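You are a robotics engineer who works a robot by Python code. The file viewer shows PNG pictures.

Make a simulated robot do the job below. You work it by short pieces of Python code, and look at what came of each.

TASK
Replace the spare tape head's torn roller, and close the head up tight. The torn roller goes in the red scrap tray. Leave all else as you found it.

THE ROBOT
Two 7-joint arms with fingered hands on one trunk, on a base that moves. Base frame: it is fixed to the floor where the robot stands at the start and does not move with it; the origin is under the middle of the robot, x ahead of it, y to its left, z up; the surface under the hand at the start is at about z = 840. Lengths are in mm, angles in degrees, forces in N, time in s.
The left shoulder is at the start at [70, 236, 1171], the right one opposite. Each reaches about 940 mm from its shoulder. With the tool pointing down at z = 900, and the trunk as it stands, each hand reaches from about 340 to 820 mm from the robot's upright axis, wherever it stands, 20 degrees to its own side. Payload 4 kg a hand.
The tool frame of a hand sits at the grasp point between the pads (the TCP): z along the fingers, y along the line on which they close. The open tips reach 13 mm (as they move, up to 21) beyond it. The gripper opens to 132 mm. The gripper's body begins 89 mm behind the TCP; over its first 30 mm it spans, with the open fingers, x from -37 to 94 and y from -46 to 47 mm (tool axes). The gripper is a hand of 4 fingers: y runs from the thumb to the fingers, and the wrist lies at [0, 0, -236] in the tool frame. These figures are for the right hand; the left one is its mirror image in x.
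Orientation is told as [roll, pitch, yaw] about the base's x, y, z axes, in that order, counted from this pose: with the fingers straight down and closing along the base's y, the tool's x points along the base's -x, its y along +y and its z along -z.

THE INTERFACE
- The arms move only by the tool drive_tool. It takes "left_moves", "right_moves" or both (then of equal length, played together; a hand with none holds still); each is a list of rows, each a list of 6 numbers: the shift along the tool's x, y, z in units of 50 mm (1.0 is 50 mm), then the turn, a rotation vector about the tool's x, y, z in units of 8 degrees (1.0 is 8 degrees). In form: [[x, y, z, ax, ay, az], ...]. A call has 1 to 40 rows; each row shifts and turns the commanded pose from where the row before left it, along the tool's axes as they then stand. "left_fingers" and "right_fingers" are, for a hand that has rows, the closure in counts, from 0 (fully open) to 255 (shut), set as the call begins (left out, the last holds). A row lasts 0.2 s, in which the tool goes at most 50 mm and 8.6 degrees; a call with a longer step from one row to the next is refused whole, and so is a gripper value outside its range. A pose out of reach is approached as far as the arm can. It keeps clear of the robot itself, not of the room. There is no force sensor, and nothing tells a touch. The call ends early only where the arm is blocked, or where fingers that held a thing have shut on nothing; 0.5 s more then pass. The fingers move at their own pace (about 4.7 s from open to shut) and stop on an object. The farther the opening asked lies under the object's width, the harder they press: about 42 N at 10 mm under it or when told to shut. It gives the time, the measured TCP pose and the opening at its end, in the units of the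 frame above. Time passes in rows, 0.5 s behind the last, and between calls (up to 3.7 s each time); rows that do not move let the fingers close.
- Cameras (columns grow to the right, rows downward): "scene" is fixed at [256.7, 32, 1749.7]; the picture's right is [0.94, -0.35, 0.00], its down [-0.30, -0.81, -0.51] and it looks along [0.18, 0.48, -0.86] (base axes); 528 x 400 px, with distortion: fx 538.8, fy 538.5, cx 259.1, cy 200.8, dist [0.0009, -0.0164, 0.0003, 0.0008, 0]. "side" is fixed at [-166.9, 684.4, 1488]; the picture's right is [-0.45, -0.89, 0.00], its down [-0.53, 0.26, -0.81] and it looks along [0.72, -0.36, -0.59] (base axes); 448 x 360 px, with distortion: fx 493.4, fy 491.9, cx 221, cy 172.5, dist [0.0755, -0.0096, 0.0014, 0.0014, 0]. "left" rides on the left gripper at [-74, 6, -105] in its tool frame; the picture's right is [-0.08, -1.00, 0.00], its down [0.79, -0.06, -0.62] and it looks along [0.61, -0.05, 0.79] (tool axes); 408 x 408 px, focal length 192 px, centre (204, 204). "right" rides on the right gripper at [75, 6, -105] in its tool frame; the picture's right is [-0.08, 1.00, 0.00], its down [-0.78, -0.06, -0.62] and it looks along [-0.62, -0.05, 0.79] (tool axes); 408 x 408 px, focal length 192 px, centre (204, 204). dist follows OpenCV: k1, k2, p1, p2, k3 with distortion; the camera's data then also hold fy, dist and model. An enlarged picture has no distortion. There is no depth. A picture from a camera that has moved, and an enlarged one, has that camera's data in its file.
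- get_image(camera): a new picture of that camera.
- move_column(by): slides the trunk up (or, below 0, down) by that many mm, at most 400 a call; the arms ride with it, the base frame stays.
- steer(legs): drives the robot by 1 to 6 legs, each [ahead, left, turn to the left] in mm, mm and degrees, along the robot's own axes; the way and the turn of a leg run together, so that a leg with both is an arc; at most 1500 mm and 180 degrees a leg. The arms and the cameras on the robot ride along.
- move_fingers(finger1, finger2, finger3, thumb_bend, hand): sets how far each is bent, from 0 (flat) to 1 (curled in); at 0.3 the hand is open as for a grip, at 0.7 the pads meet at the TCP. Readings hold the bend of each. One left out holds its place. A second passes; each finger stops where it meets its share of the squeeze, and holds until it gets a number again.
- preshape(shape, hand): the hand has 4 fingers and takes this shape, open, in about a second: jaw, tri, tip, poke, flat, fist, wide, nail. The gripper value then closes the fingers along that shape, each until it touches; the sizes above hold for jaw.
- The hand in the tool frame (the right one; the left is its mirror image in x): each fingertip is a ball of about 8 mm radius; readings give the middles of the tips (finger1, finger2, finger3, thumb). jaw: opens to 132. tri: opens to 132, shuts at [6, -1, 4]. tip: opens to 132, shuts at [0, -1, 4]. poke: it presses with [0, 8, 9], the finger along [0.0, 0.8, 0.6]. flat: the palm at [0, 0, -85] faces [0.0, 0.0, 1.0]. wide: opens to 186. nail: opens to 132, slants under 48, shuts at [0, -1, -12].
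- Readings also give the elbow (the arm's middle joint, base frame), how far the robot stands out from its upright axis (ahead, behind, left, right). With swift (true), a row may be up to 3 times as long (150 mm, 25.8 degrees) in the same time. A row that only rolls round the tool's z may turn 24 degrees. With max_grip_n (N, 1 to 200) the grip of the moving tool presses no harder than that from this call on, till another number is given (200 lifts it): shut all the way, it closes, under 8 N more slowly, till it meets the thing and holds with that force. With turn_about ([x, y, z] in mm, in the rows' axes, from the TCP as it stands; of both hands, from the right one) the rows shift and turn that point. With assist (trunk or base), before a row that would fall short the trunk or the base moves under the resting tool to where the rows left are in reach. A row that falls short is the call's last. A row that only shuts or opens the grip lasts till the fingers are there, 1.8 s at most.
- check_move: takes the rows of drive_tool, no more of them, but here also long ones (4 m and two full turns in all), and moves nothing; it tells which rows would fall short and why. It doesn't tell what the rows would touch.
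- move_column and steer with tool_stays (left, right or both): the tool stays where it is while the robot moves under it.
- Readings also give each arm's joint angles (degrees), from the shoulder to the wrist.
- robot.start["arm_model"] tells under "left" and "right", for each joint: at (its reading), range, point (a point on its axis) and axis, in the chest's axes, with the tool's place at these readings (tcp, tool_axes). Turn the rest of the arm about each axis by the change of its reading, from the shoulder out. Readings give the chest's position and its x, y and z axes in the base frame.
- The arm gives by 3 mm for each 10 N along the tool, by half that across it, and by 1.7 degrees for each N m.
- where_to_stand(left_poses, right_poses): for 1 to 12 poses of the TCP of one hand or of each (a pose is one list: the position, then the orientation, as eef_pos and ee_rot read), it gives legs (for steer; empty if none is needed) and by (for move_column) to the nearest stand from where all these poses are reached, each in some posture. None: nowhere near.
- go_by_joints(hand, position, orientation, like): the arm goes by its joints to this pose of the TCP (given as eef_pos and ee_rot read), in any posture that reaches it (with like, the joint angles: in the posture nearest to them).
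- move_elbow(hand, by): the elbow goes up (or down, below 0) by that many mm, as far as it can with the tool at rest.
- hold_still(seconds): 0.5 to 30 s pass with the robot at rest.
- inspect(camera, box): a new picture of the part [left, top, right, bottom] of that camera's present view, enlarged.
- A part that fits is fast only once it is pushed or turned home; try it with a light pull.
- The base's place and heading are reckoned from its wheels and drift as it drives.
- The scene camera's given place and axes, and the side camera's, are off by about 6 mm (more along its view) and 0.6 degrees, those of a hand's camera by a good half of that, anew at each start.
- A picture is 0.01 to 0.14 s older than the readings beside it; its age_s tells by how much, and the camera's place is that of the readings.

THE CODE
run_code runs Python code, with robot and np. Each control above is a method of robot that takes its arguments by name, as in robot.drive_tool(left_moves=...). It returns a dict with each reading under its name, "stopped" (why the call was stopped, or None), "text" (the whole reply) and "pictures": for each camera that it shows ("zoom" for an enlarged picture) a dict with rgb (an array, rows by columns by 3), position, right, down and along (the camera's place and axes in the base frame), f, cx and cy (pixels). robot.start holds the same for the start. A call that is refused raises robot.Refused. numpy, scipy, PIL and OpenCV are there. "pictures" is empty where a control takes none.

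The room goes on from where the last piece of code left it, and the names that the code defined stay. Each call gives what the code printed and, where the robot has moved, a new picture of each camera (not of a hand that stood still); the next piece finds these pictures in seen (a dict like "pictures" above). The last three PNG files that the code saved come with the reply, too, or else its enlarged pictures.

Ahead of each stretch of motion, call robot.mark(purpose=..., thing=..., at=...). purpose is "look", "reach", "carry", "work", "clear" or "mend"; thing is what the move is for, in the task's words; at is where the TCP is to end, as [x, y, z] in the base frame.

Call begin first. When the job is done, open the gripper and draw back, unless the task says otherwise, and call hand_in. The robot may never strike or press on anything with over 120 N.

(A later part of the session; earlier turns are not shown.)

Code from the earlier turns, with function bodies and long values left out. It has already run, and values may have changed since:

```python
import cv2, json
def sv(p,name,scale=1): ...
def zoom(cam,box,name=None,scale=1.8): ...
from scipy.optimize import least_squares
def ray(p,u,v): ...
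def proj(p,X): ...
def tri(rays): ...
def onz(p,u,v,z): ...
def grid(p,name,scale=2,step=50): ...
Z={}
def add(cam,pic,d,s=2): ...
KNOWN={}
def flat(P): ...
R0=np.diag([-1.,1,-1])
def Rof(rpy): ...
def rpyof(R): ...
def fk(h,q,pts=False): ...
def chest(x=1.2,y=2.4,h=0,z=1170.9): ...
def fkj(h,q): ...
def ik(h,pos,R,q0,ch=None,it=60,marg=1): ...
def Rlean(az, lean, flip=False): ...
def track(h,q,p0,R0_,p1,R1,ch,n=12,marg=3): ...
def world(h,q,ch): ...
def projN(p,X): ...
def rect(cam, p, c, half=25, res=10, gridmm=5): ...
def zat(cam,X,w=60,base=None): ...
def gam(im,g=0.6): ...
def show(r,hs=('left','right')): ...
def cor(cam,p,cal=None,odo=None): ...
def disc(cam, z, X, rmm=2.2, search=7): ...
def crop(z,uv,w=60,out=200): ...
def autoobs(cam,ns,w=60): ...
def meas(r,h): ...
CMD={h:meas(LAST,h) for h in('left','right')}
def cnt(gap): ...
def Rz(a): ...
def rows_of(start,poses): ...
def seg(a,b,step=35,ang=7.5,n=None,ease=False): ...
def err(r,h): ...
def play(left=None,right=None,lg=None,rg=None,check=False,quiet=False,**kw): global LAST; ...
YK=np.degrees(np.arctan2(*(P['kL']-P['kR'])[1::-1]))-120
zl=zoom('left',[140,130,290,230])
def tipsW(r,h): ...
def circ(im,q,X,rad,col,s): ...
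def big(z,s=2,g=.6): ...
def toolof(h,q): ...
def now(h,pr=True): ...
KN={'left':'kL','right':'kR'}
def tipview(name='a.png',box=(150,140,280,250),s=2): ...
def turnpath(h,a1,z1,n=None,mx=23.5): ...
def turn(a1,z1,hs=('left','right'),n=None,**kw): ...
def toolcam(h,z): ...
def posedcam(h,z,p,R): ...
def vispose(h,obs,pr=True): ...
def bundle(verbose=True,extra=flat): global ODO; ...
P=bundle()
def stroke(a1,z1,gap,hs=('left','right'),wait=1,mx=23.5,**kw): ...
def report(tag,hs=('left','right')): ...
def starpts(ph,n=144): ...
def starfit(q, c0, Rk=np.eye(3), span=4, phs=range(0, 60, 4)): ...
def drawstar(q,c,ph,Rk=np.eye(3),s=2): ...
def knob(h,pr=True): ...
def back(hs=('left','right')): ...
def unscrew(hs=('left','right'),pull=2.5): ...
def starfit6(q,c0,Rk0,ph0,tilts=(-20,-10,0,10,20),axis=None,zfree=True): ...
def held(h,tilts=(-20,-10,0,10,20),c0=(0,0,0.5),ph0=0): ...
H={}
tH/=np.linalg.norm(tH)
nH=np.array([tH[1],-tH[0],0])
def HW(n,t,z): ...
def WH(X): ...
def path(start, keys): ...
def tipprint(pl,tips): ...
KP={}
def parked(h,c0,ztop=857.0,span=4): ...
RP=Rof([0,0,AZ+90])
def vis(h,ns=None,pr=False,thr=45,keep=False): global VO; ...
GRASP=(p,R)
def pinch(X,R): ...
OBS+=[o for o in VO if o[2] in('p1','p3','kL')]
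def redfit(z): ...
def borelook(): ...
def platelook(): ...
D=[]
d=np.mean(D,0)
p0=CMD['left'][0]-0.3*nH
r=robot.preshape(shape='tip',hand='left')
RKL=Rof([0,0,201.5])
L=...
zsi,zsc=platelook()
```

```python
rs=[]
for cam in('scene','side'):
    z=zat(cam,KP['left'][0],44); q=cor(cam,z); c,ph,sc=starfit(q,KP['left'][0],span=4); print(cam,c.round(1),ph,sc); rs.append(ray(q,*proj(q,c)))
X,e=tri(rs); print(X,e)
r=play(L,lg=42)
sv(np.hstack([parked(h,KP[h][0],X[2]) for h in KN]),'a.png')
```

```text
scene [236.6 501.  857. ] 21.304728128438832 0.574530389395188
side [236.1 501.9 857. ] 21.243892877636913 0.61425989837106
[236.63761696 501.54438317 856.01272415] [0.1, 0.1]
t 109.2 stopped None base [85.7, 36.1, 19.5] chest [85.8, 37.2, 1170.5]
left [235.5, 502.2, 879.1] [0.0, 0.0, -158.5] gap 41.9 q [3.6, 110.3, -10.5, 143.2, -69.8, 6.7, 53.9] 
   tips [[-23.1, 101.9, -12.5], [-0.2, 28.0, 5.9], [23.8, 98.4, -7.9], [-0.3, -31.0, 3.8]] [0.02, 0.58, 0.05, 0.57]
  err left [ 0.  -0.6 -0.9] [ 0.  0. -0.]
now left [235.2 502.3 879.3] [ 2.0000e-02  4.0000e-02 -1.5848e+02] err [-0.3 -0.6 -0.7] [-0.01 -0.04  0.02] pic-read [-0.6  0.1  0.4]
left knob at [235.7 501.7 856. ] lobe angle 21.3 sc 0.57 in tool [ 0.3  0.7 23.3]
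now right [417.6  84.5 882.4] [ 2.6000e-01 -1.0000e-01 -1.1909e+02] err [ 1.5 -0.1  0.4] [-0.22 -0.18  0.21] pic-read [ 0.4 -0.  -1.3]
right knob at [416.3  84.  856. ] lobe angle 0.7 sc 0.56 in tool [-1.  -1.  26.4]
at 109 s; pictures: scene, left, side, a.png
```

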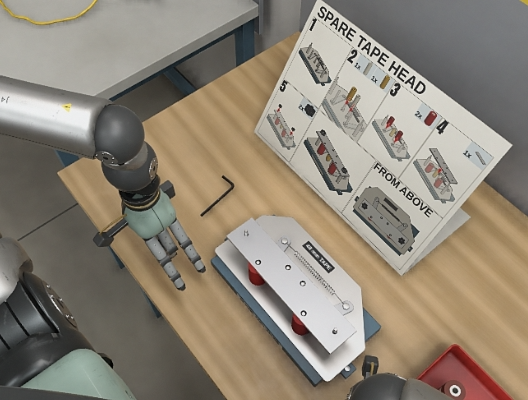

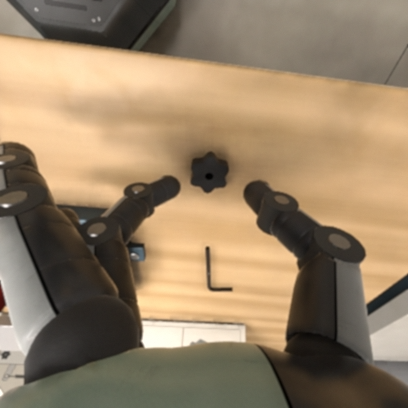

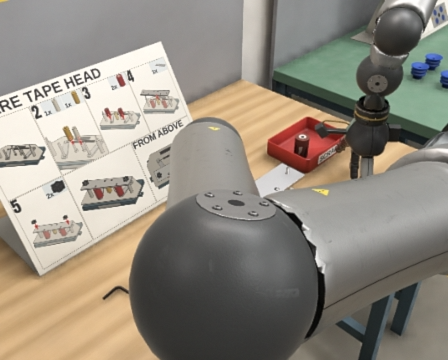

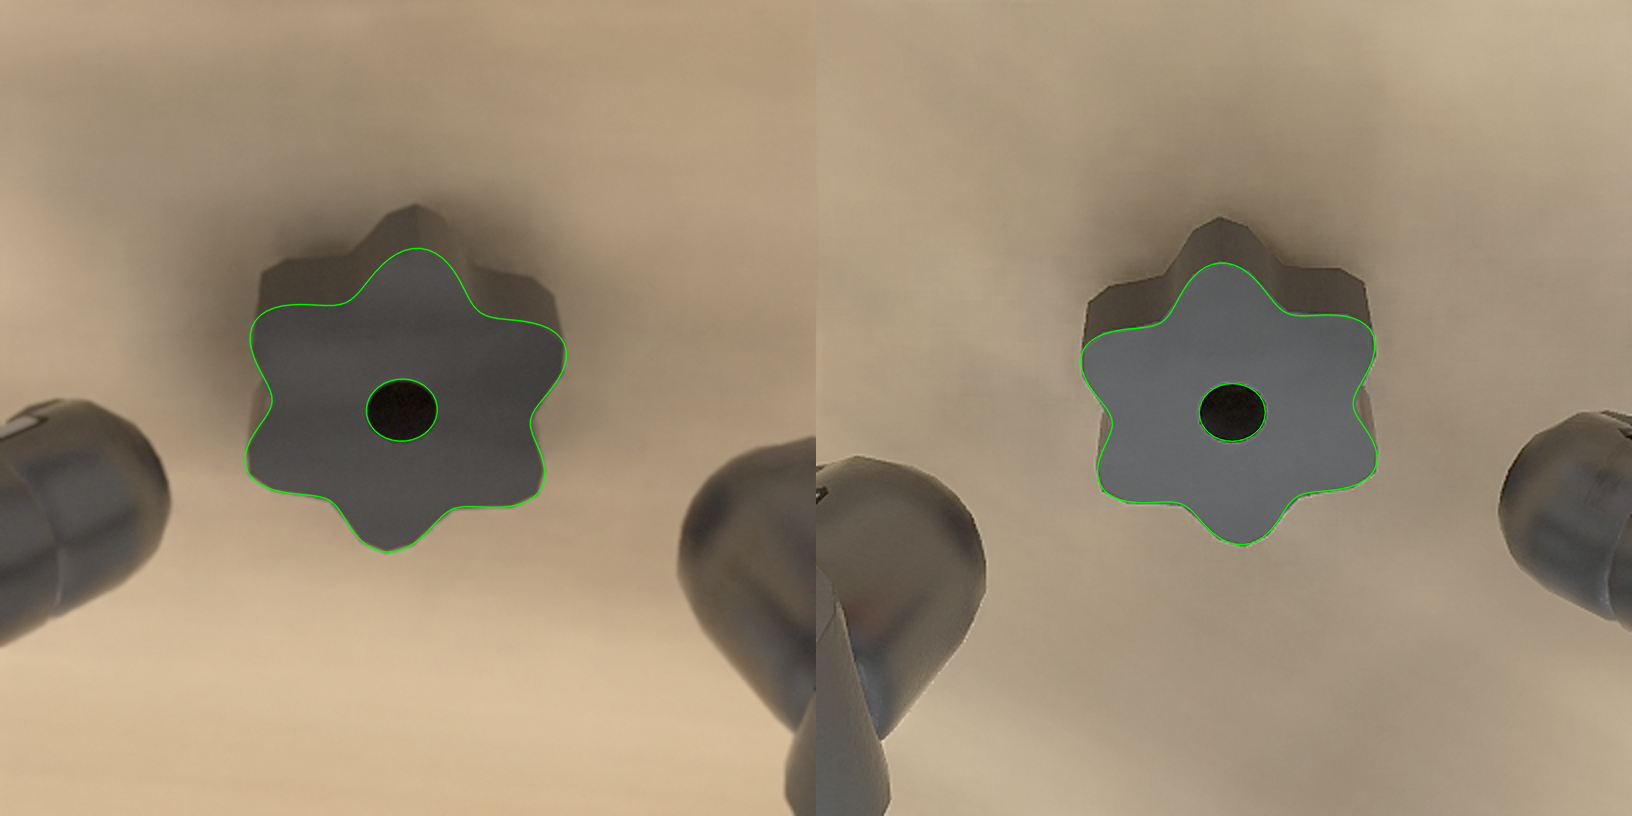

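```python
pl={}
for h in KN:
    p,R=now(h,False); d=KP[h][0]-(p+R@[0,-0.3,0.8]); pl[h]=seg(CMD[h],(CMD[h][0]+d,CMD[h][1]),n=3,ease=True)
r=play(pl['left'],pl['right'],lg=37,rg=37,quiet=True)
sv(np.hstack([parked(h,KP[h][0],856.0) for h in KN]),'a.png')
```

```text
now left [236.1 502.  858. ] [ 6.0000e-02  6.0000e-02 -1.5846e+02] err [-0.   0.1  0.5] [-0.03 -0.08  0.04] pic-read [ 0.4 -1.4  1. ]
left knob at [235.5 502.5 856. ] lobe angle 21.3 sc 0.53 in tool [-0.3 -0.6  2. ]
now right [415.3  83.4 856.5] [   0.2    -0.15 -119.08] err [ 0.3 -0.6  0.1] [-0.23 -0.11  0.22] pic-read [ 0.7 -1.1  0.9]
right knob at [417.1  84.1 856. ] lobe angle 0.7 sc 0.59 in tool [1.5 1.2 0.5]
at 110 s; pictures: scene, right, left, side, a.png
```

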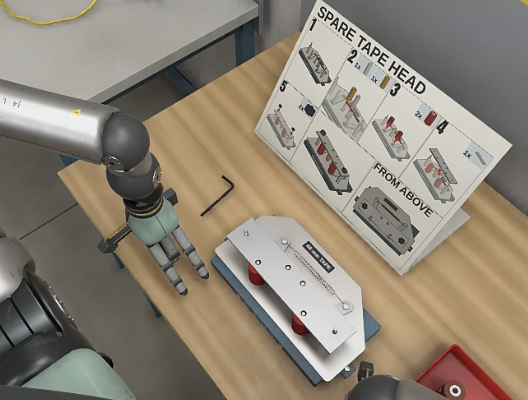

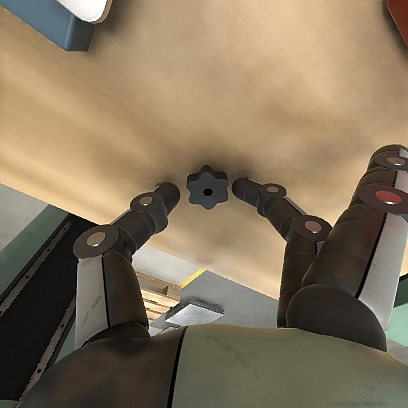

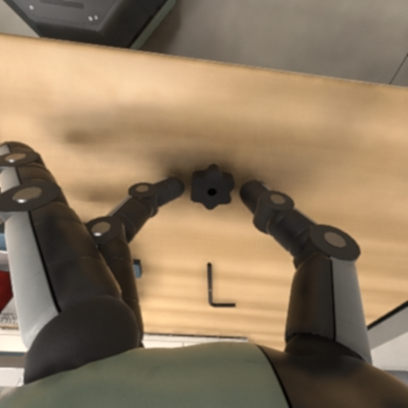

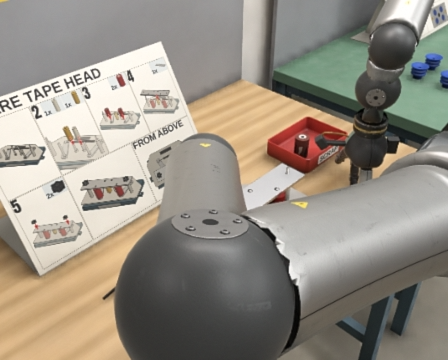

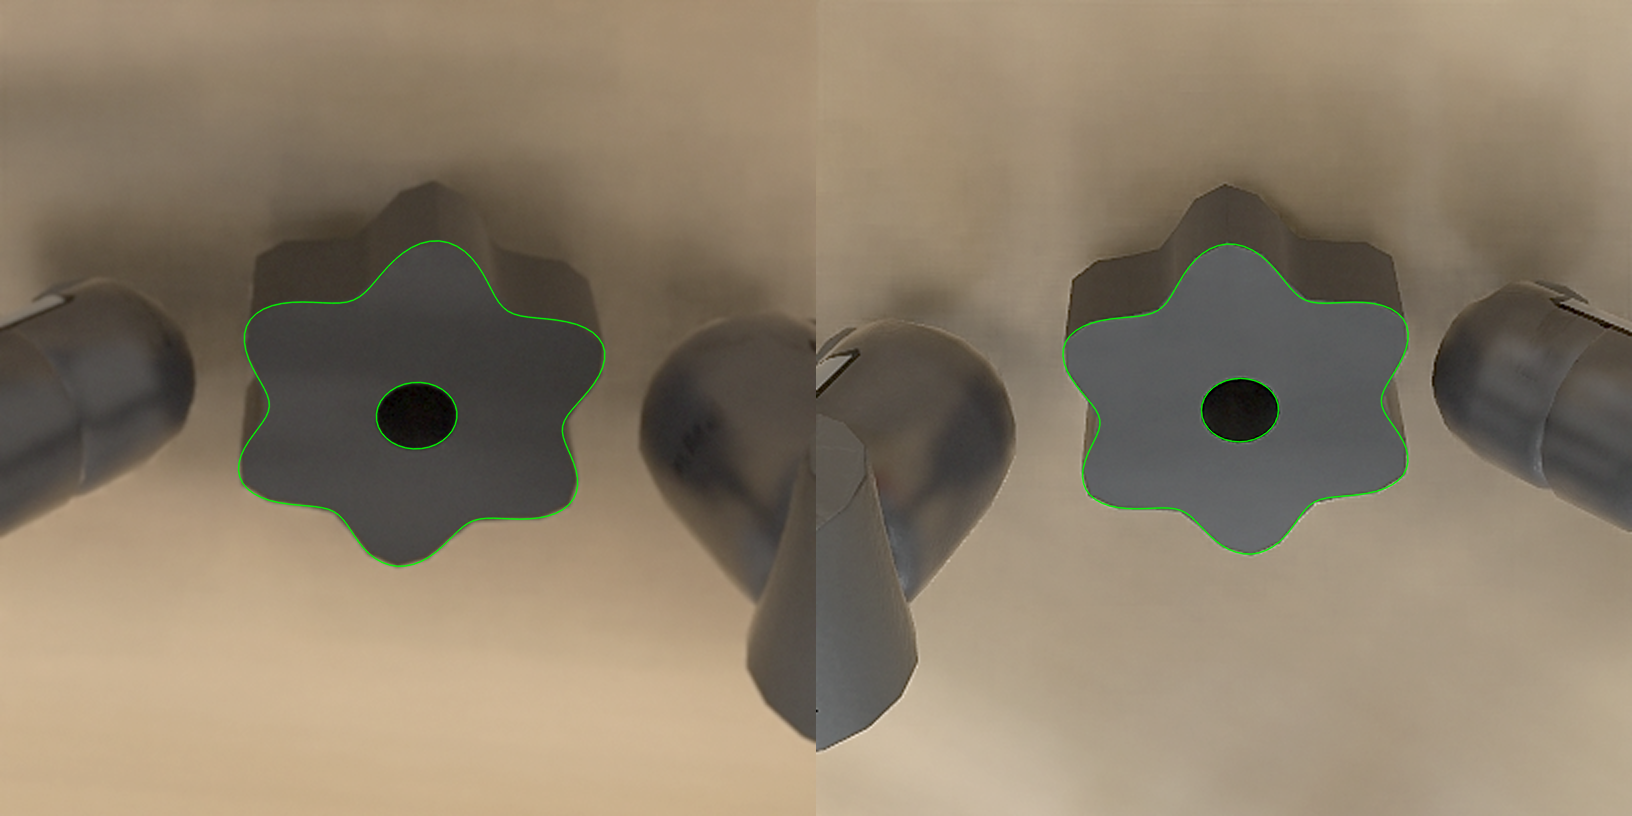

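```python
pl={'left':[(CMD['left'][0]+CMD['left'][1]@[-0.2,0,0.8],CMD['left'][1])]*6,'right':[(CMD['right'][0]+CMD['right'][1]@[0.8,0.8,0],CMD['right'][1])]*6}
r=play(pl['left'],pl['right'],lg=14,rg=14,max_grip_n=22)
for h in KN: now(h); H[h]=held(h,tilts=(-5,0,5),c0=(0,0,1))
sv(np.hstack([H[h][3] for h in KN]),'a.png')
_=[parked(h,KP[h][0],856.0) for h in KN]
```

```text
t 112.0 stopped None base [85.7, 36.1, 19.5] chest [85.9, 37.4, 1170.5]
left [236.2, 501.7, 856.6] [0.1, 0.0, -158.5] gap 27.0 q [-1.3, 107.6, -9.6, 142.3, -69.4, 2.1, 53.4] 
   tips [[-23.1, 85.8, 0.1], [-0.1, 20.1, 4.8], [21.9, 85.9, 1.6], [-0.3, -21.9, 3.0]] [0.18, 0.63, 0.18, 0.62]
right [416.6, 82.9, 857.4] [0.2, -0.1, -119.1] gap 25.8 q [118.8, 15.6, -118.3, 136.0, -57.1, 5.9, -106.2] 
   tips [[23.1, 85.0, 0.6], [0.2, 19.2, 5.5], [-22.9, 83.8, 1.2], [0.0, -22.4, 3.3]] [0.19, 0.64, 0.21, 0.62]
  err left [ 0.3 -0.2 -0.1] [-0.09 -0.04 -0.  ]
  err right [ 0.5 -1.3  1. ] [-0.18 -0.13  0.2 ]
now left [236.3 502.  856.7] [ 3.0000e-02  5.0000e-02 -1.5847e+02] err [ 0.3  0.1 -0. ] [-0.01 -0.06  0.03] pic-read [0.1 0.6 0.1]
left knob top in tool [ 0.34 -0.24 -1.01] down axis in tool [-0.025 -0.025  0.999] tilt x,y deg [-1.4 -1.4] phase -0.2 sc 0.51
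now right [416.3  83.4 857.8] [   0.21   -0.15 -119.17] err [ 0.1 -0.8  1.4] [-0.23 -0.12  0.13] pic-read [-0.7  1.   0.7]
right knob top in tool [ 2.43 -0.37 -2.06] down axis in tool [ 0.026 -0.014  1.   ] tilt x,y deg [ 1.5 -0.8] phase 6.2 sc 0.61
now left [236.3 502.  856.7] [ 3.0000e-02  5.0000e-02 -1.5847e+02] err [ 0.3  0.1 -0. ] [-0.01 -0.06  0.03] pic-read [0.1 0.6 0.1]
left knob at [237.5 502.9 856. ] lobe angle 21.2 sc 0.50 in tool [ 1.5 -0.4  0.7]
now right [416.3  83.4 857.8] [   0.21   -0.15 -119.17] err [ 0.1 -0.8  1.4] [-0.23 -0.12  0.13] pic-read [-0.7  1.   0.7]
right knob at [415.7  83.3 856. ] lobe angle 5.8 sc 0.46 in tool [-0.3 -0.5  1.8]
at 112 s; pictures: scene, right, left, side, a.png
```

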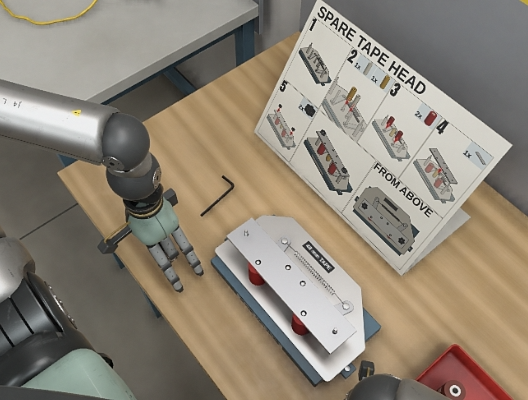

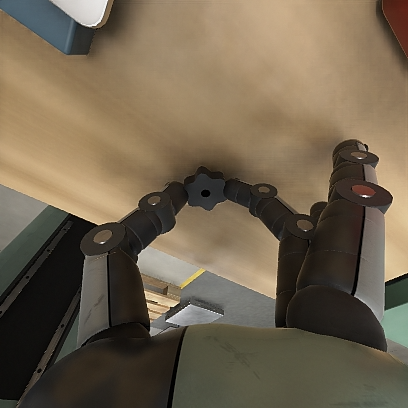

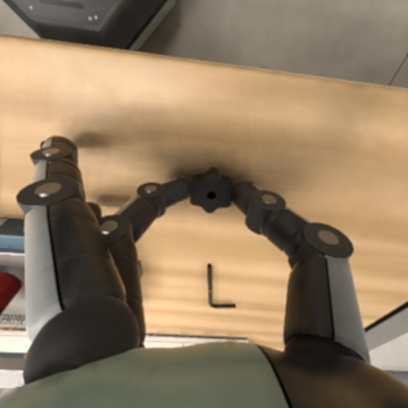

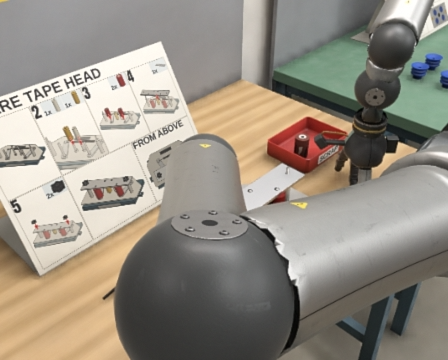

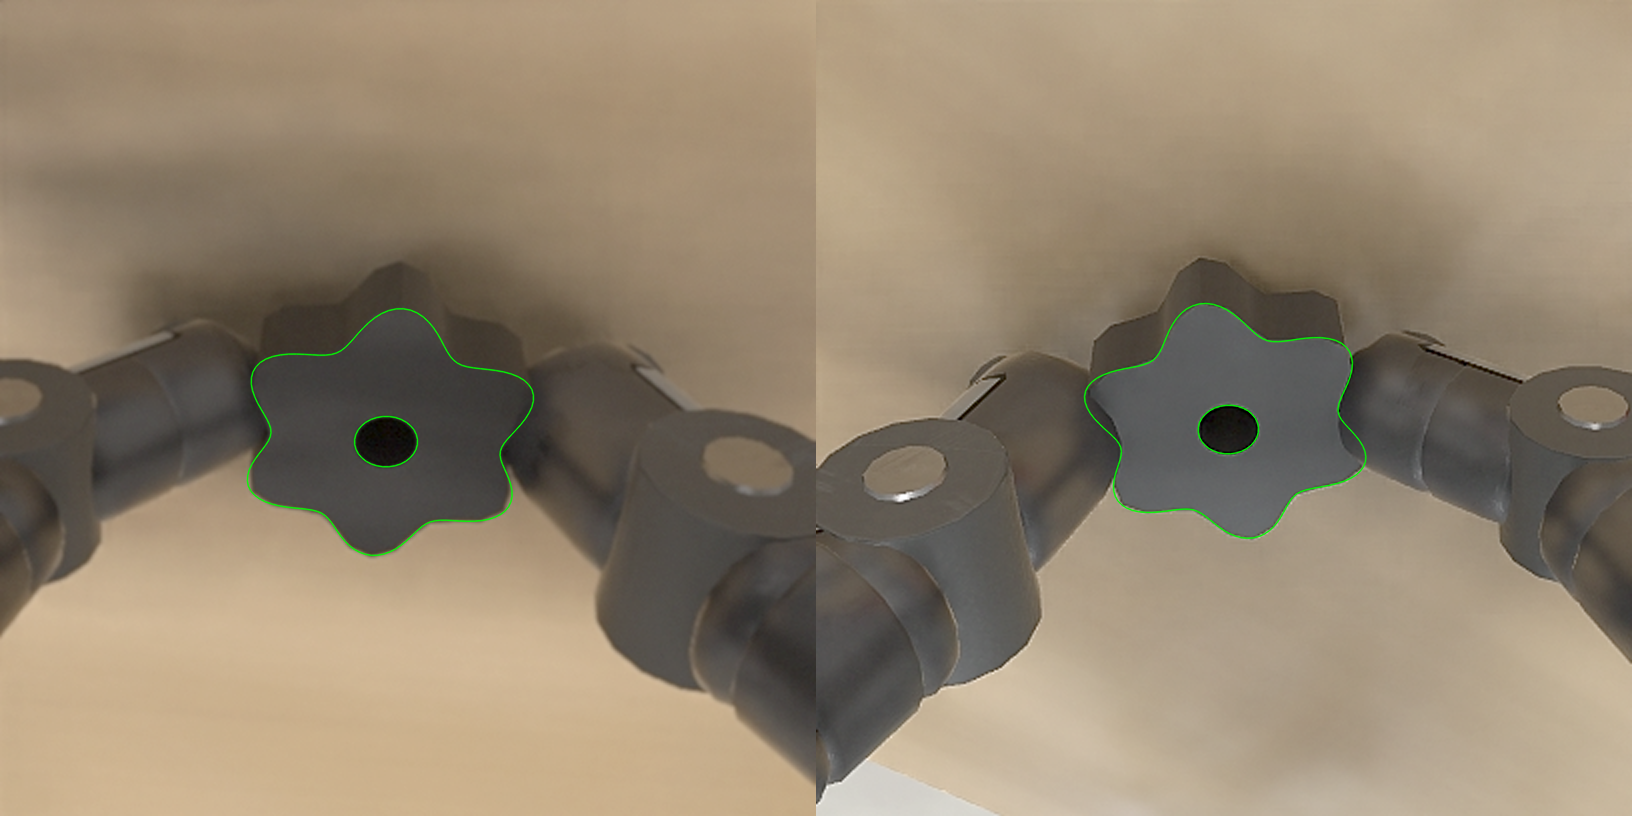

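```python
BIAS={}
for h in KN:
    groups={}
    for o in OBS:
        if o[0]==h and not o[1].get('old') and o[2] not in KNOWN: groups.setdefault(tuple(o[1]['position']),[]).append(o)
    bs=[]
    for k,os_ in groups.items():
        ko=[o for o in os_ if o[2]==KN[h]]
        if not ko or k[2]>1090 or abs(rpyof(toolof(h,os_[0][1])[1])[1])>5: continue
        p0,R0_=toolof(h,os_[0][1])
        def res(x):
            return np.r_[np.ravel([(proj(posedcam(h,z,p0+x,R0_),P[n])-[u,v])/z['f']*130/.15 for _,z,n,u,v in os_]),x/1.]
        p=p0+least_squares(res,np.zeros(3)).x
        rise=0.83 if k[2]<1060 else 0
        true=R0_.T@(P[KN[h]]+[0,0,-0.3+rise]-p)
        q=toolcam(h,ko[0][1]); c,Rk,ph,sc=starfit6(q,true,R0,0,(0,))
        ry=(true-q['position']); L_=np.linalg.norm(ry); bs.append((c-true)@ry/L_/L_)
        print(h,'true',true.round(2),'fit',c.round(2),'rel depth bias %.4f'%bs[-1],np.degrees(np.arcsin(-Rk[:2,2])).round(1),'%.2f'%sc)
    BIAS[h]=np.mean(bs); o=toolcam(h,ko[0][1])['position']; print(' corrected now',(o+(H[h][0]-o)/(1+BIAS[h])).round(2))
```

```text
left true [ 2.68  0.29 32.5 ] fit [ 1.77  0.49 30.96] rel depth bias -0.0117 [-0.8  0.2] 0.60
left true [ 2.13  0.06 -0.38] fit [ 0.89  0.2  -2.25] rel depth bias -0.0178 [-1.3 -0.1] 0.56
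left true [ 0.2   1.74 -0.66] fit [-0.76  1.88 -2.05] rel depth bias -0.0136 [-0.6 -0.1] 0.61
Traceback (most recent call last):
  File "code60", line 20, in <module>
    BIAS[h]=np.mean(bs); o=toolcam(h,ko[0][1])['position']; print(' corrected now',(o+(H[h][0]-o)/(1+BIAS[h])).round(2))
                                     ~~^^^
IndexError: list index out of range
at 112 s; pictures: none, as the robot has not moved
```

```python
for h in KN:
    groups={}
    for o in OBS:
        if o[0]==h and not o[1].get('old') and o[2] not in KNOWN: groups.setdefault(tuple(o[1]['position']),[]).append(o)
    bs=[]
    for k,os_ in groups.items():
        ko=[o for o in os_ if o[2]==KN[h]]
        if not ko or k[2]>1090 or abs(rpyof(toolof(h,os_[0][1])[1])[1])>5: continue
        p0,R0_=toolof(h,os_[0][1])
        def res(x):
            return np.r_[np.ravel([(proj(posedcam(h,z,p0+x,R0_),P[n])-[u,v])/z['f']*130/.15 for _,z,n,u,v in os_]),x/1.]
        p=p0+least_squares(res,np.zeros(3)).x
        rise=0.83 if k[2]<1060 else 0
        true=R0_.T@(P[KN[h]]+[0,0,-0.3+rise]-p)
        q=toolcam(h,ko[0][1]); c,Rk,ph,sc=starfit6(q,true,R0,0,(0,))
        ry=(true-q['position']); L_=np.linalg.norm(ry); bs.append((c-true)@ry/L_/L_)
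        print(h,'true',true.round(2),'fit',c.round(2),'rel depth bias %.4f'%bs[-1],np.degrees(np.arcsin(-Rk[:2,2])).round(1),'%.2f'%sc)
    BIAS[h]=np.mean(bs); o=q['position']; print(' corrected now',(o+(H[h][0]-o)/(1+BIAS[h])).round(2))
```

```text
left true [ 2.68  0.29 32.5 ] fit [ 1.77  0.49 30.96] rel depth bias -0.0117 [-0.8  0.2] 0.60
left true [ 2.13  0.06 -0.38] fit [ 0.89  0.2  -2.25] rel depth bias -0.0178 [-1.3 -0.1] 0.56
left true [ 0.2   1.74 -0.66] fit [-0.76  1.88 -2.05] rel depth bias -0.0136 [-0.6 -0.1] 0.61
 corrected now [ 1.39 -0.39  0.47]
right true [ 0.59  0.44 33.29] fit [ 1.72  0.56 30.94] rel depth bias -0.0163 [ 1.  -0.7] 0.65
right true [ 3.06 -0.1  -1.2 ] fit [ 3.66 -0.07 -2.25] rel depth bias -0.0093 [0.8 0. ] 0.63
right true [-0.46 -0.2   0.8 ] fit [ 1.07 -0.2  -1.38] rel depth bias -0.0199 [0.3 0.4] 0.65
 corrected now [ 1.29 -0.44 -0.43]
at 112 s; pictures: none, as the robot has not moved
```

```python
INH={'left':np.array([1.4,-0.4,0.5]),'right':np.array([0.9,-0.45,0.2])}
A0=296; RS=Rof([0,0,YK+A0])
tg={h:P[KN[h]]+[0,0,15.2+4]-RS@INH[h] for h in KN}
L=path(CMD['left'],[(2,CMD['left'][0]+[0,0,22],CMD['left'][1]),(6,HW(-102,208,968),None),(13,tg['left']+[0,0,12],None),(14,None,RS),(16,tg['left'],None)])
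Rr=path(CMD['right'],[(2,CMD['right'][0]+[0,0,22],CMD['right'][1]),(6,HW(-76,-218,968),None),(13,tg['right']+[0,0,12],None),(14,None,RS),(16,tg['right'],None)])
tipprint(L,[[-23,80,13],[23,80,13],[0,0,16]])
play(L,Rr,check=True)
robot.mark(purpose='carry',thing='star knobs of the tape head',at=[381,433,952])
r=play(L,Rr)
def overstud():
    out={};ims=[]
    for h in KN:
        p,R,n=vis(h,['p1','p2','p3','p4']); c,Rk,ph,im=held(h,tilts=(-5,0,5),c0=(0,0,0),ph0=H[h][2]); H[h]=(c,Rk,ph,im); ims.append(im)
        o=toolcam(h,zl)['position']; c=o+(c-o)/(1+BIAS[h]); top=p+R@c
        print(' ',h,'vis',p.round(1),n,'vis-cmd',(p-CMD[h][0]).round(1),'in tool',c.round(2),'top-stud',(top-P[KN[h]]).round(2)); out[h]=(top,c,p,R)
    sv(np.hstack(ims),'a.png'); return out
O=overstud()
zz={(c,k):zat(c,P[k]+[0,0,10],50) for c in('scene','side') for k in('kL','kR')}
sv(np.hstack([big(zz['scene',k],1.5) for k in('kL','kR')]),'b.png'); sv(np.hstack([big(zz['side',k],1.5) for k in('kL','kR')]),'c.png')
```

```text
[-113.  222.  864.] [-133.  141.  851.] | [-87. 142. 851.] | [-113.  222.  848.]
[-113.  222.  879.] [-133.  141.  866.] | [-87. 142. 866.] | [-113.  222.  863.]
[-112.  220.  900.] [-122.  138.  887.] | [-77. 145. 887.] | [-112.  220.  884.]
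[-109.  217.  929.] [-110.  134.  916.] | [-66. 147. 916.] | [-109.  217.  913.]
[-106.  213.  955.] [-96. 130. 942.] | [-54. 148. 942.] | [-106.  213.  939.]
[-102.  208.  968.] [-82. 127. 955.] | [-42. 150. 955.] | [-102.  208.  952.]
[-93. 199. 971.] [-64. 121. 958.] | [-27. 148. 958.] | [-93. 199. 955.]
[-77. 183. 973.] [-39. 109. 960.] | [ -5. 141. 960.] | [-77. 183. 957.]
[-58. 163. 975.] [-10.  95. 962.] | [ 19. 130. 962.] | [-58. 163. 959.]
[-37. 143. 977.] [ 19.  81. 964.] | [ 43. 119. 964.] | [-37. 143. 961.]
[-18. 124. 978.] [ 44.  70. 965.] | [ 64. 111. 965.] | [-18. 124. 962.]
[ -5. 111. 978.] [ 64.  65. 965.] | [ 78. 108. 965.] | [ -5. 111. 962.]
[  0. 106. 979.] [ 74.  68. 966.] | [ 83. 114. 966.] | [  0. 106. 963.]
[  0. 106. 975.] [ 78.  78. 962.] | [ 82. 124. 962.] | [  0. 106. 959.]
[  0. 106. 970.] [ 78.  78. 957.] | [ 82. 124. 957.] | [  0. 106. 954.]
[  0. 106. 967.] [ 78.  78. 954.] | [ 82. 124. 954.] | [  0. 106. 951.]
every row is in reach
left fingertips at the last pose, as now bent (base frame): [[470.0, 432.0, 967.0], [400.0, 437.0, 962.0], [457.0, 477.0, 966.0], [360.0, 425.0, 964.0]]
right fingertips at the last pose, as now bent (base frame): [[529.0, 275.0, 966.0], [472.0, 235.0, 962.0], [540.0, 230.0, 966.0], [433.0, 224.0, 964.0]]
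t 115.6 stopped None base [85.7, 36.1, 19.5] chest [85.9, 38.2, 1170.7]
left [381.9, 430.9, 966.5] [0.3, -0.2, -74.3] gap 25.7 q [-29.7, 134.0, 35.9, 130.8, -61.8, 25.4, 158.2] 
   tips [[-23.1, 76.9, 3.6], [-0.1, 20.1, 4.8], [22.9, 86.7, 0.4], [-0.3, -21.9, 3.0]] [0.28, 0.63, 0.16, 0.62]
right [455.8, 229.5, 966.3] [-0.1, -0.4, -74.1] gap 25.8 q [130.7, 0.4, -113.1, 107.5, -56.1, 32.2, -157.9] 
   tips [[23.2, 82.1, 2.1], [0.2, 19.2, 5.5], [-23.0, 78.4, 3.5], [0.0, -22.4, 3.3]] [0.22, 0.64, 0.26, 0.62]
  err left [ 0.6 -0.8 -0.1] [-0.11 -0.34 -0.02]
  err right [ 1.7  0.1 -0. ] [-0.41 -0.01  0.18]
left knob top in tool [ 1.75 -0.36 -0.37] down axis in tool [-0.009 -0.014  1.   ] tilt x,y deg [-0.5 -0.8] phase -0.6 sc 0.57
  left vis [382.1 431.2 966.7] 2 vis-cmd [ 0.8 -0.5  0.1] in tool [ 2.81 -0.51  1.11] top-stud [ 0.32  0.82 18.71]
right knob top in tool [ 2.58 -0.35 -2.23] down axis in tool [ 0.022 -0.004  1.   ] tilt x,y deg [ 1.3 -0.2] phase 6.4 sc 0.76
  right vis [455.9 229.7 966.5] 2 vis-cmd [1.9 0.3 0.2] in tool [ 1.44 -0.42 -0.6 ] top-stud [ 1.74  0.84 20.15]
at 116 s; pictures: scene, right, left, side, a.png, b.png, c.png
```

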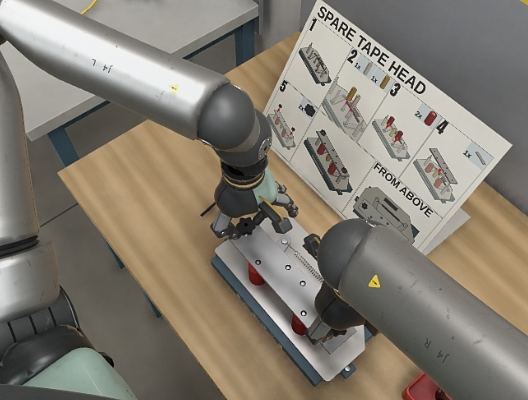

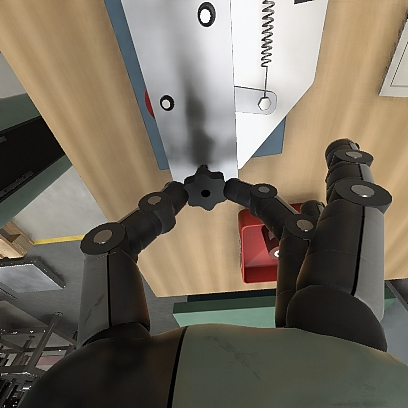

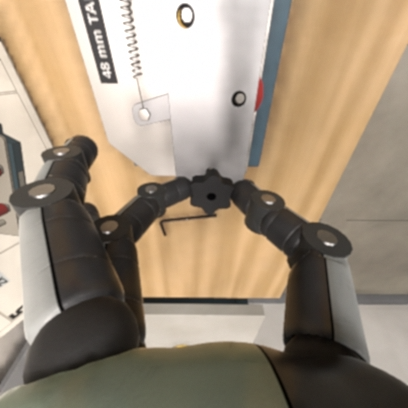

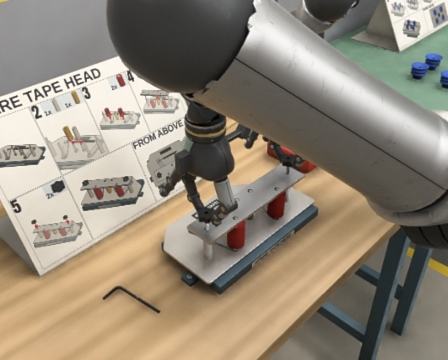

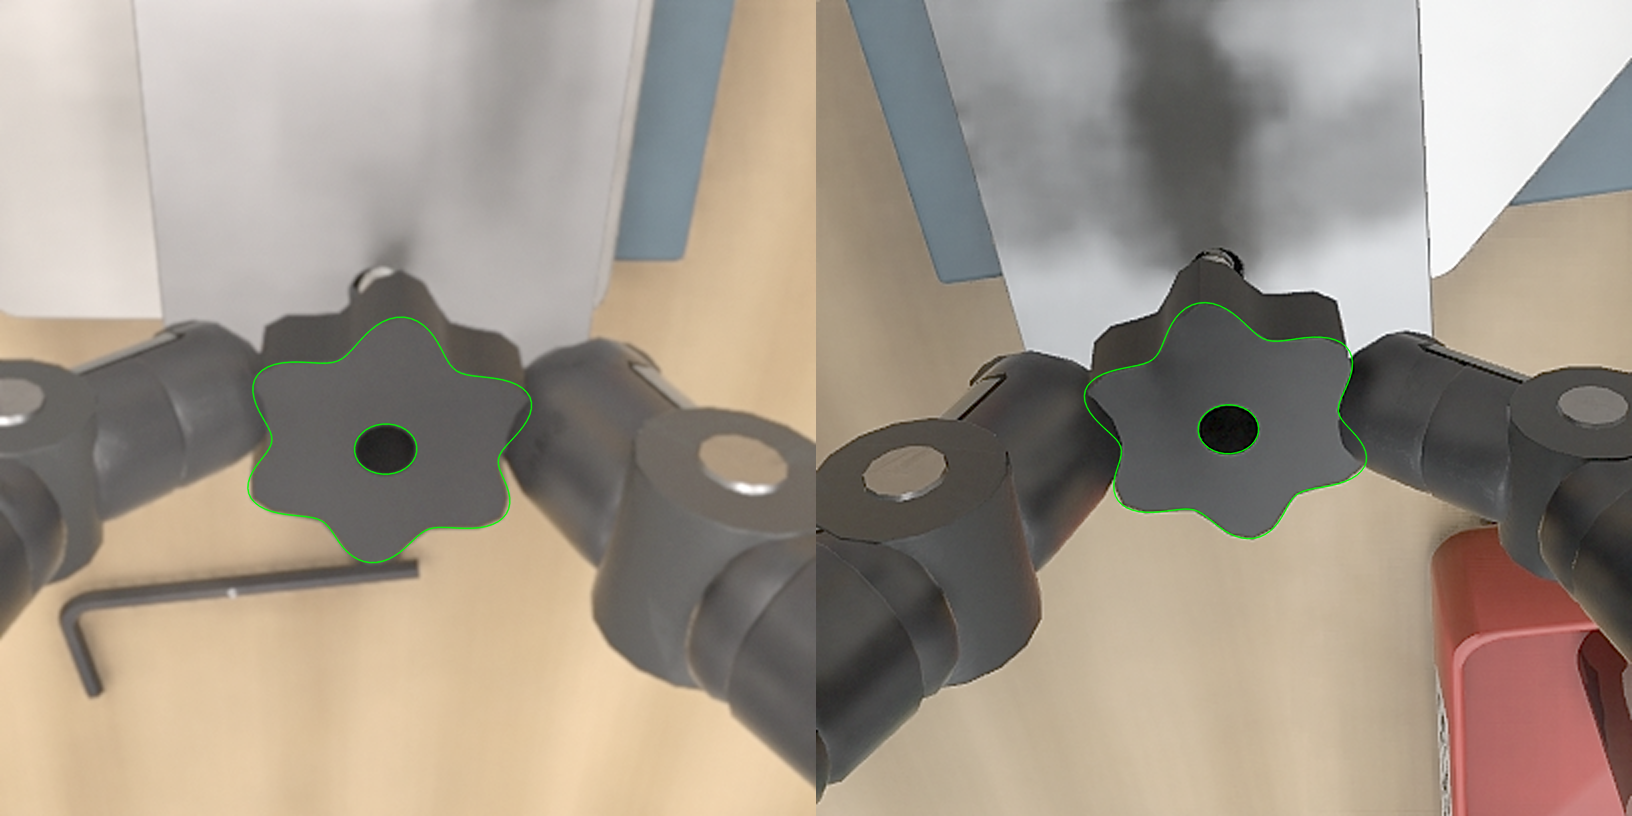

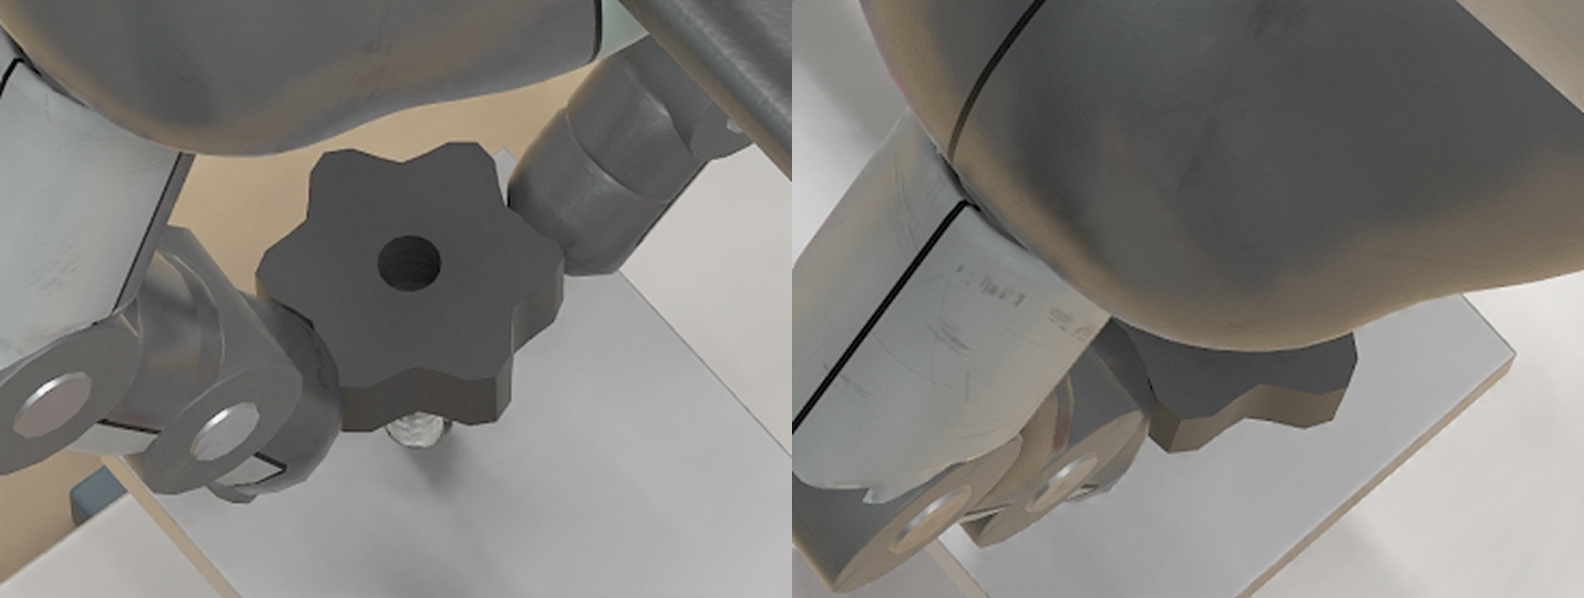

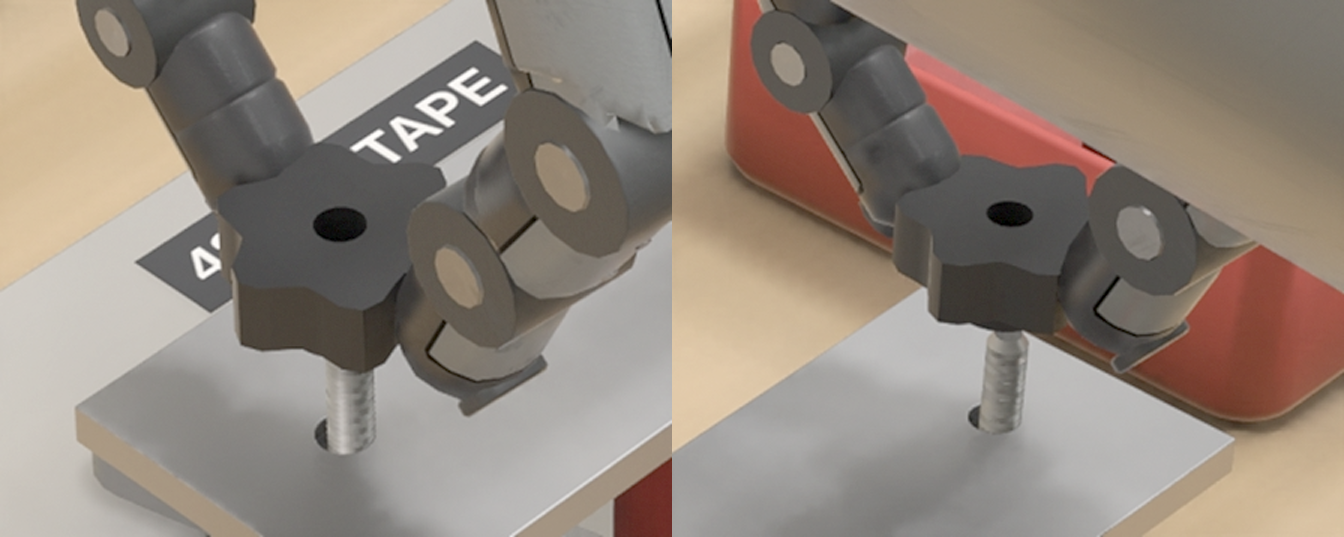

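```python
def handray(h):
    top,c,p,R=O[h]; o=p+R@toolcam(h,zl)['position']; d=top-o; return o,d/np.linalg.norm(d)
XL,e=tri([ray(cor('scene',zz['scene','kL']),409/1.5,263/1.5),ray(cor('side',zz['side','kL']),339.5/1.5,224.5/1.5),handray('left')]); print((XL-P['kL']).round(2),e, (O['left'][3].T@(XL-O['left'][2])).round(2))
XR,e=tri([ray(cor('side',zz['side','kR']),338/1.5,213/1.5),handray('right')]); print((XR-P['kR']).round(2),e,(O['right'][3].T@(XR-O['right'][2])).round(2))
q=cor('scene',zz['scene','kR']); ph=(YK+A0+6.4)%60
ims=[]
for X in (XR,O['right'][0]): ims.append(drawstar(q,X,ph,s=3)[500:1000,600:1250])
sv(np.hstack(ims),'a.png')
```

```text
[ 0.36  0.65 19.02] [0.1, 0.1, 0.1] [ 2.64 -0.52  0.8 ]
[ 1.87  0.27 19.28] [0.0, 0.0] [ 0.86 -0.46  0.27]
at 116 s; pictures: a.png
```

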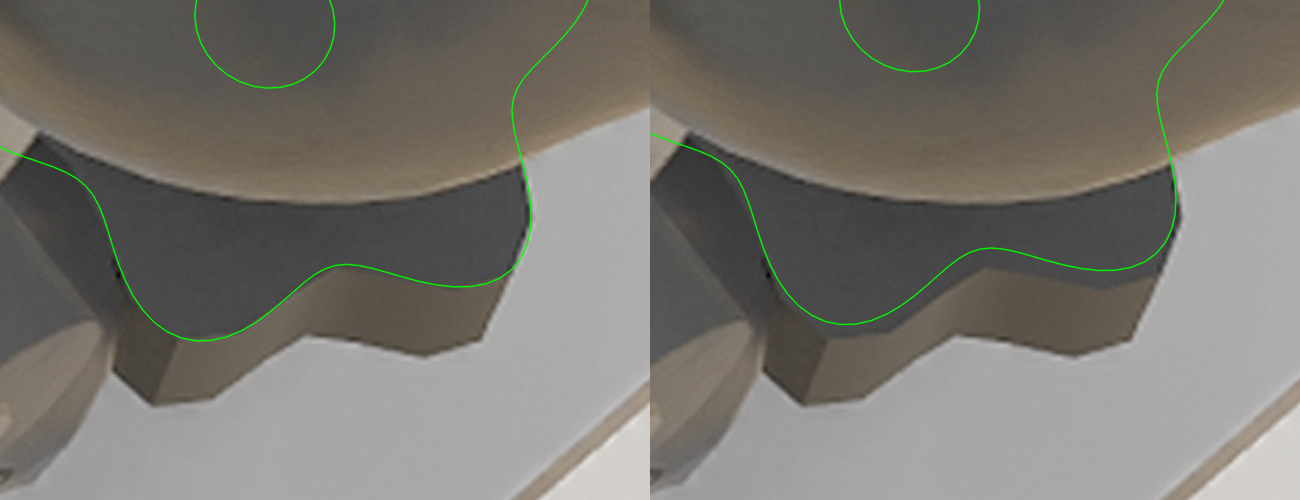

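```python
pl={}
for h,X in(('left',XL),('right',XR)):
    d=-(X-P[KN[h]])*[.85,.85,0]; p0=CMD[h][0]+d; pl[h]=[(p0+[0,0,-1.5],RS),(p0+[0,0,-3],RS)]
r=play(pl['left'],pl['right'],quiet=True)
def darkbore(cam,X):
    z=zat(cam,X,50); res=10; half=8; im=cv2.cvtColor(rect(cam,z,X,half=half,res=res,gridmm=0),cv2.COLOR_RGB2GRAY).astype(np.float32); im=np.log(np.minimum(im,90)+10)
    g=(np.arange(91)-45)/res; rr=np.hypot(*np.meshgrid(g,g)); a=((rr<3.15)&(rr>2.3))*1.; b=((rr>3.35)&(rr<4.2))*1.
    f=cv2.filter2D(im,-1,(b/b.sum()-a/a.sum()).astype(np.float32)); f[:45]=f[-45:]=-9; f[:,:45]=f[:,-45:]=-9
    i,j=np.unravel_index(f.argmax(),f.shape); Y=np.array(X)+[(j+.5)/res-half,-((i+.5)/res-half),0]; q=cor(cam,z); uv=proj(q,Y)
    return ray(q,*uv),f.max(),crop(dict(rgb=gam(z['rgb'])),uv,330,400)
def knobs3d():
    global O
    O=overstud(); out={}; ims=[]
    for h in KN:
        rs=[handray(h)]
        for cam in('side','scene'):
            ry,sc,im=darkbore(cam,O[h][0]); ims.append(im)
            if sc>0.3: rs.append(ry)
        X,e=tri(rs) if len(rs)>1 else (O[h][0],None)
        out[h]=X; print('TRI',h,'top-stud',(X-P[KN[h]]).round(2),e,'in tool',(O[h][3].T@(X-O[h][2])).round(2))
    sv(np.hstack(ims),'b.png'); return out
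K3=knobs3d()
```

```text
left knob top in tool [ 1.71 -0.34 -0.44] down axis in tool [-0.015 -0.015  1.   ] tilt x,y deg [-0.8 -0.8] phase -0.5 sc 0.57
  left vis [382.2 430.8 964.5] 2 vis-cmd [ 1.3 -0.3  0.9] in tool [ 2.77 -0.49  1.05] top-stud [ 0.51  0.46 16.51]
right knob top in tool [ 2.61 -0.35 -2.3 ] down axis in tool [ 0.024 -0.011  1.   ] tilt x,y deg [ 1.4 -0.6] phase 6.3 sc 0.75
  right vis [453.1 228.6 963. ] 2 vis-cmd [ 0.6 -0.6 -0.3] in tool [ 1.47 -0.42 -0.67] top-stud [-1.15 -0.25 16.8 ]
TRI left top-stud [ 0.51  0.24 16.66] [0.1, 0.1, 0.0] in tool [ 2.56 -0.54  0.89]
TRI right top-stud [-1.02 -0.81 15.91] [0.0, 0.0] in tool [ 0.89 -0.45  0.22]
at 116 s; pictures: scene, right, side, a.png, b.png
```

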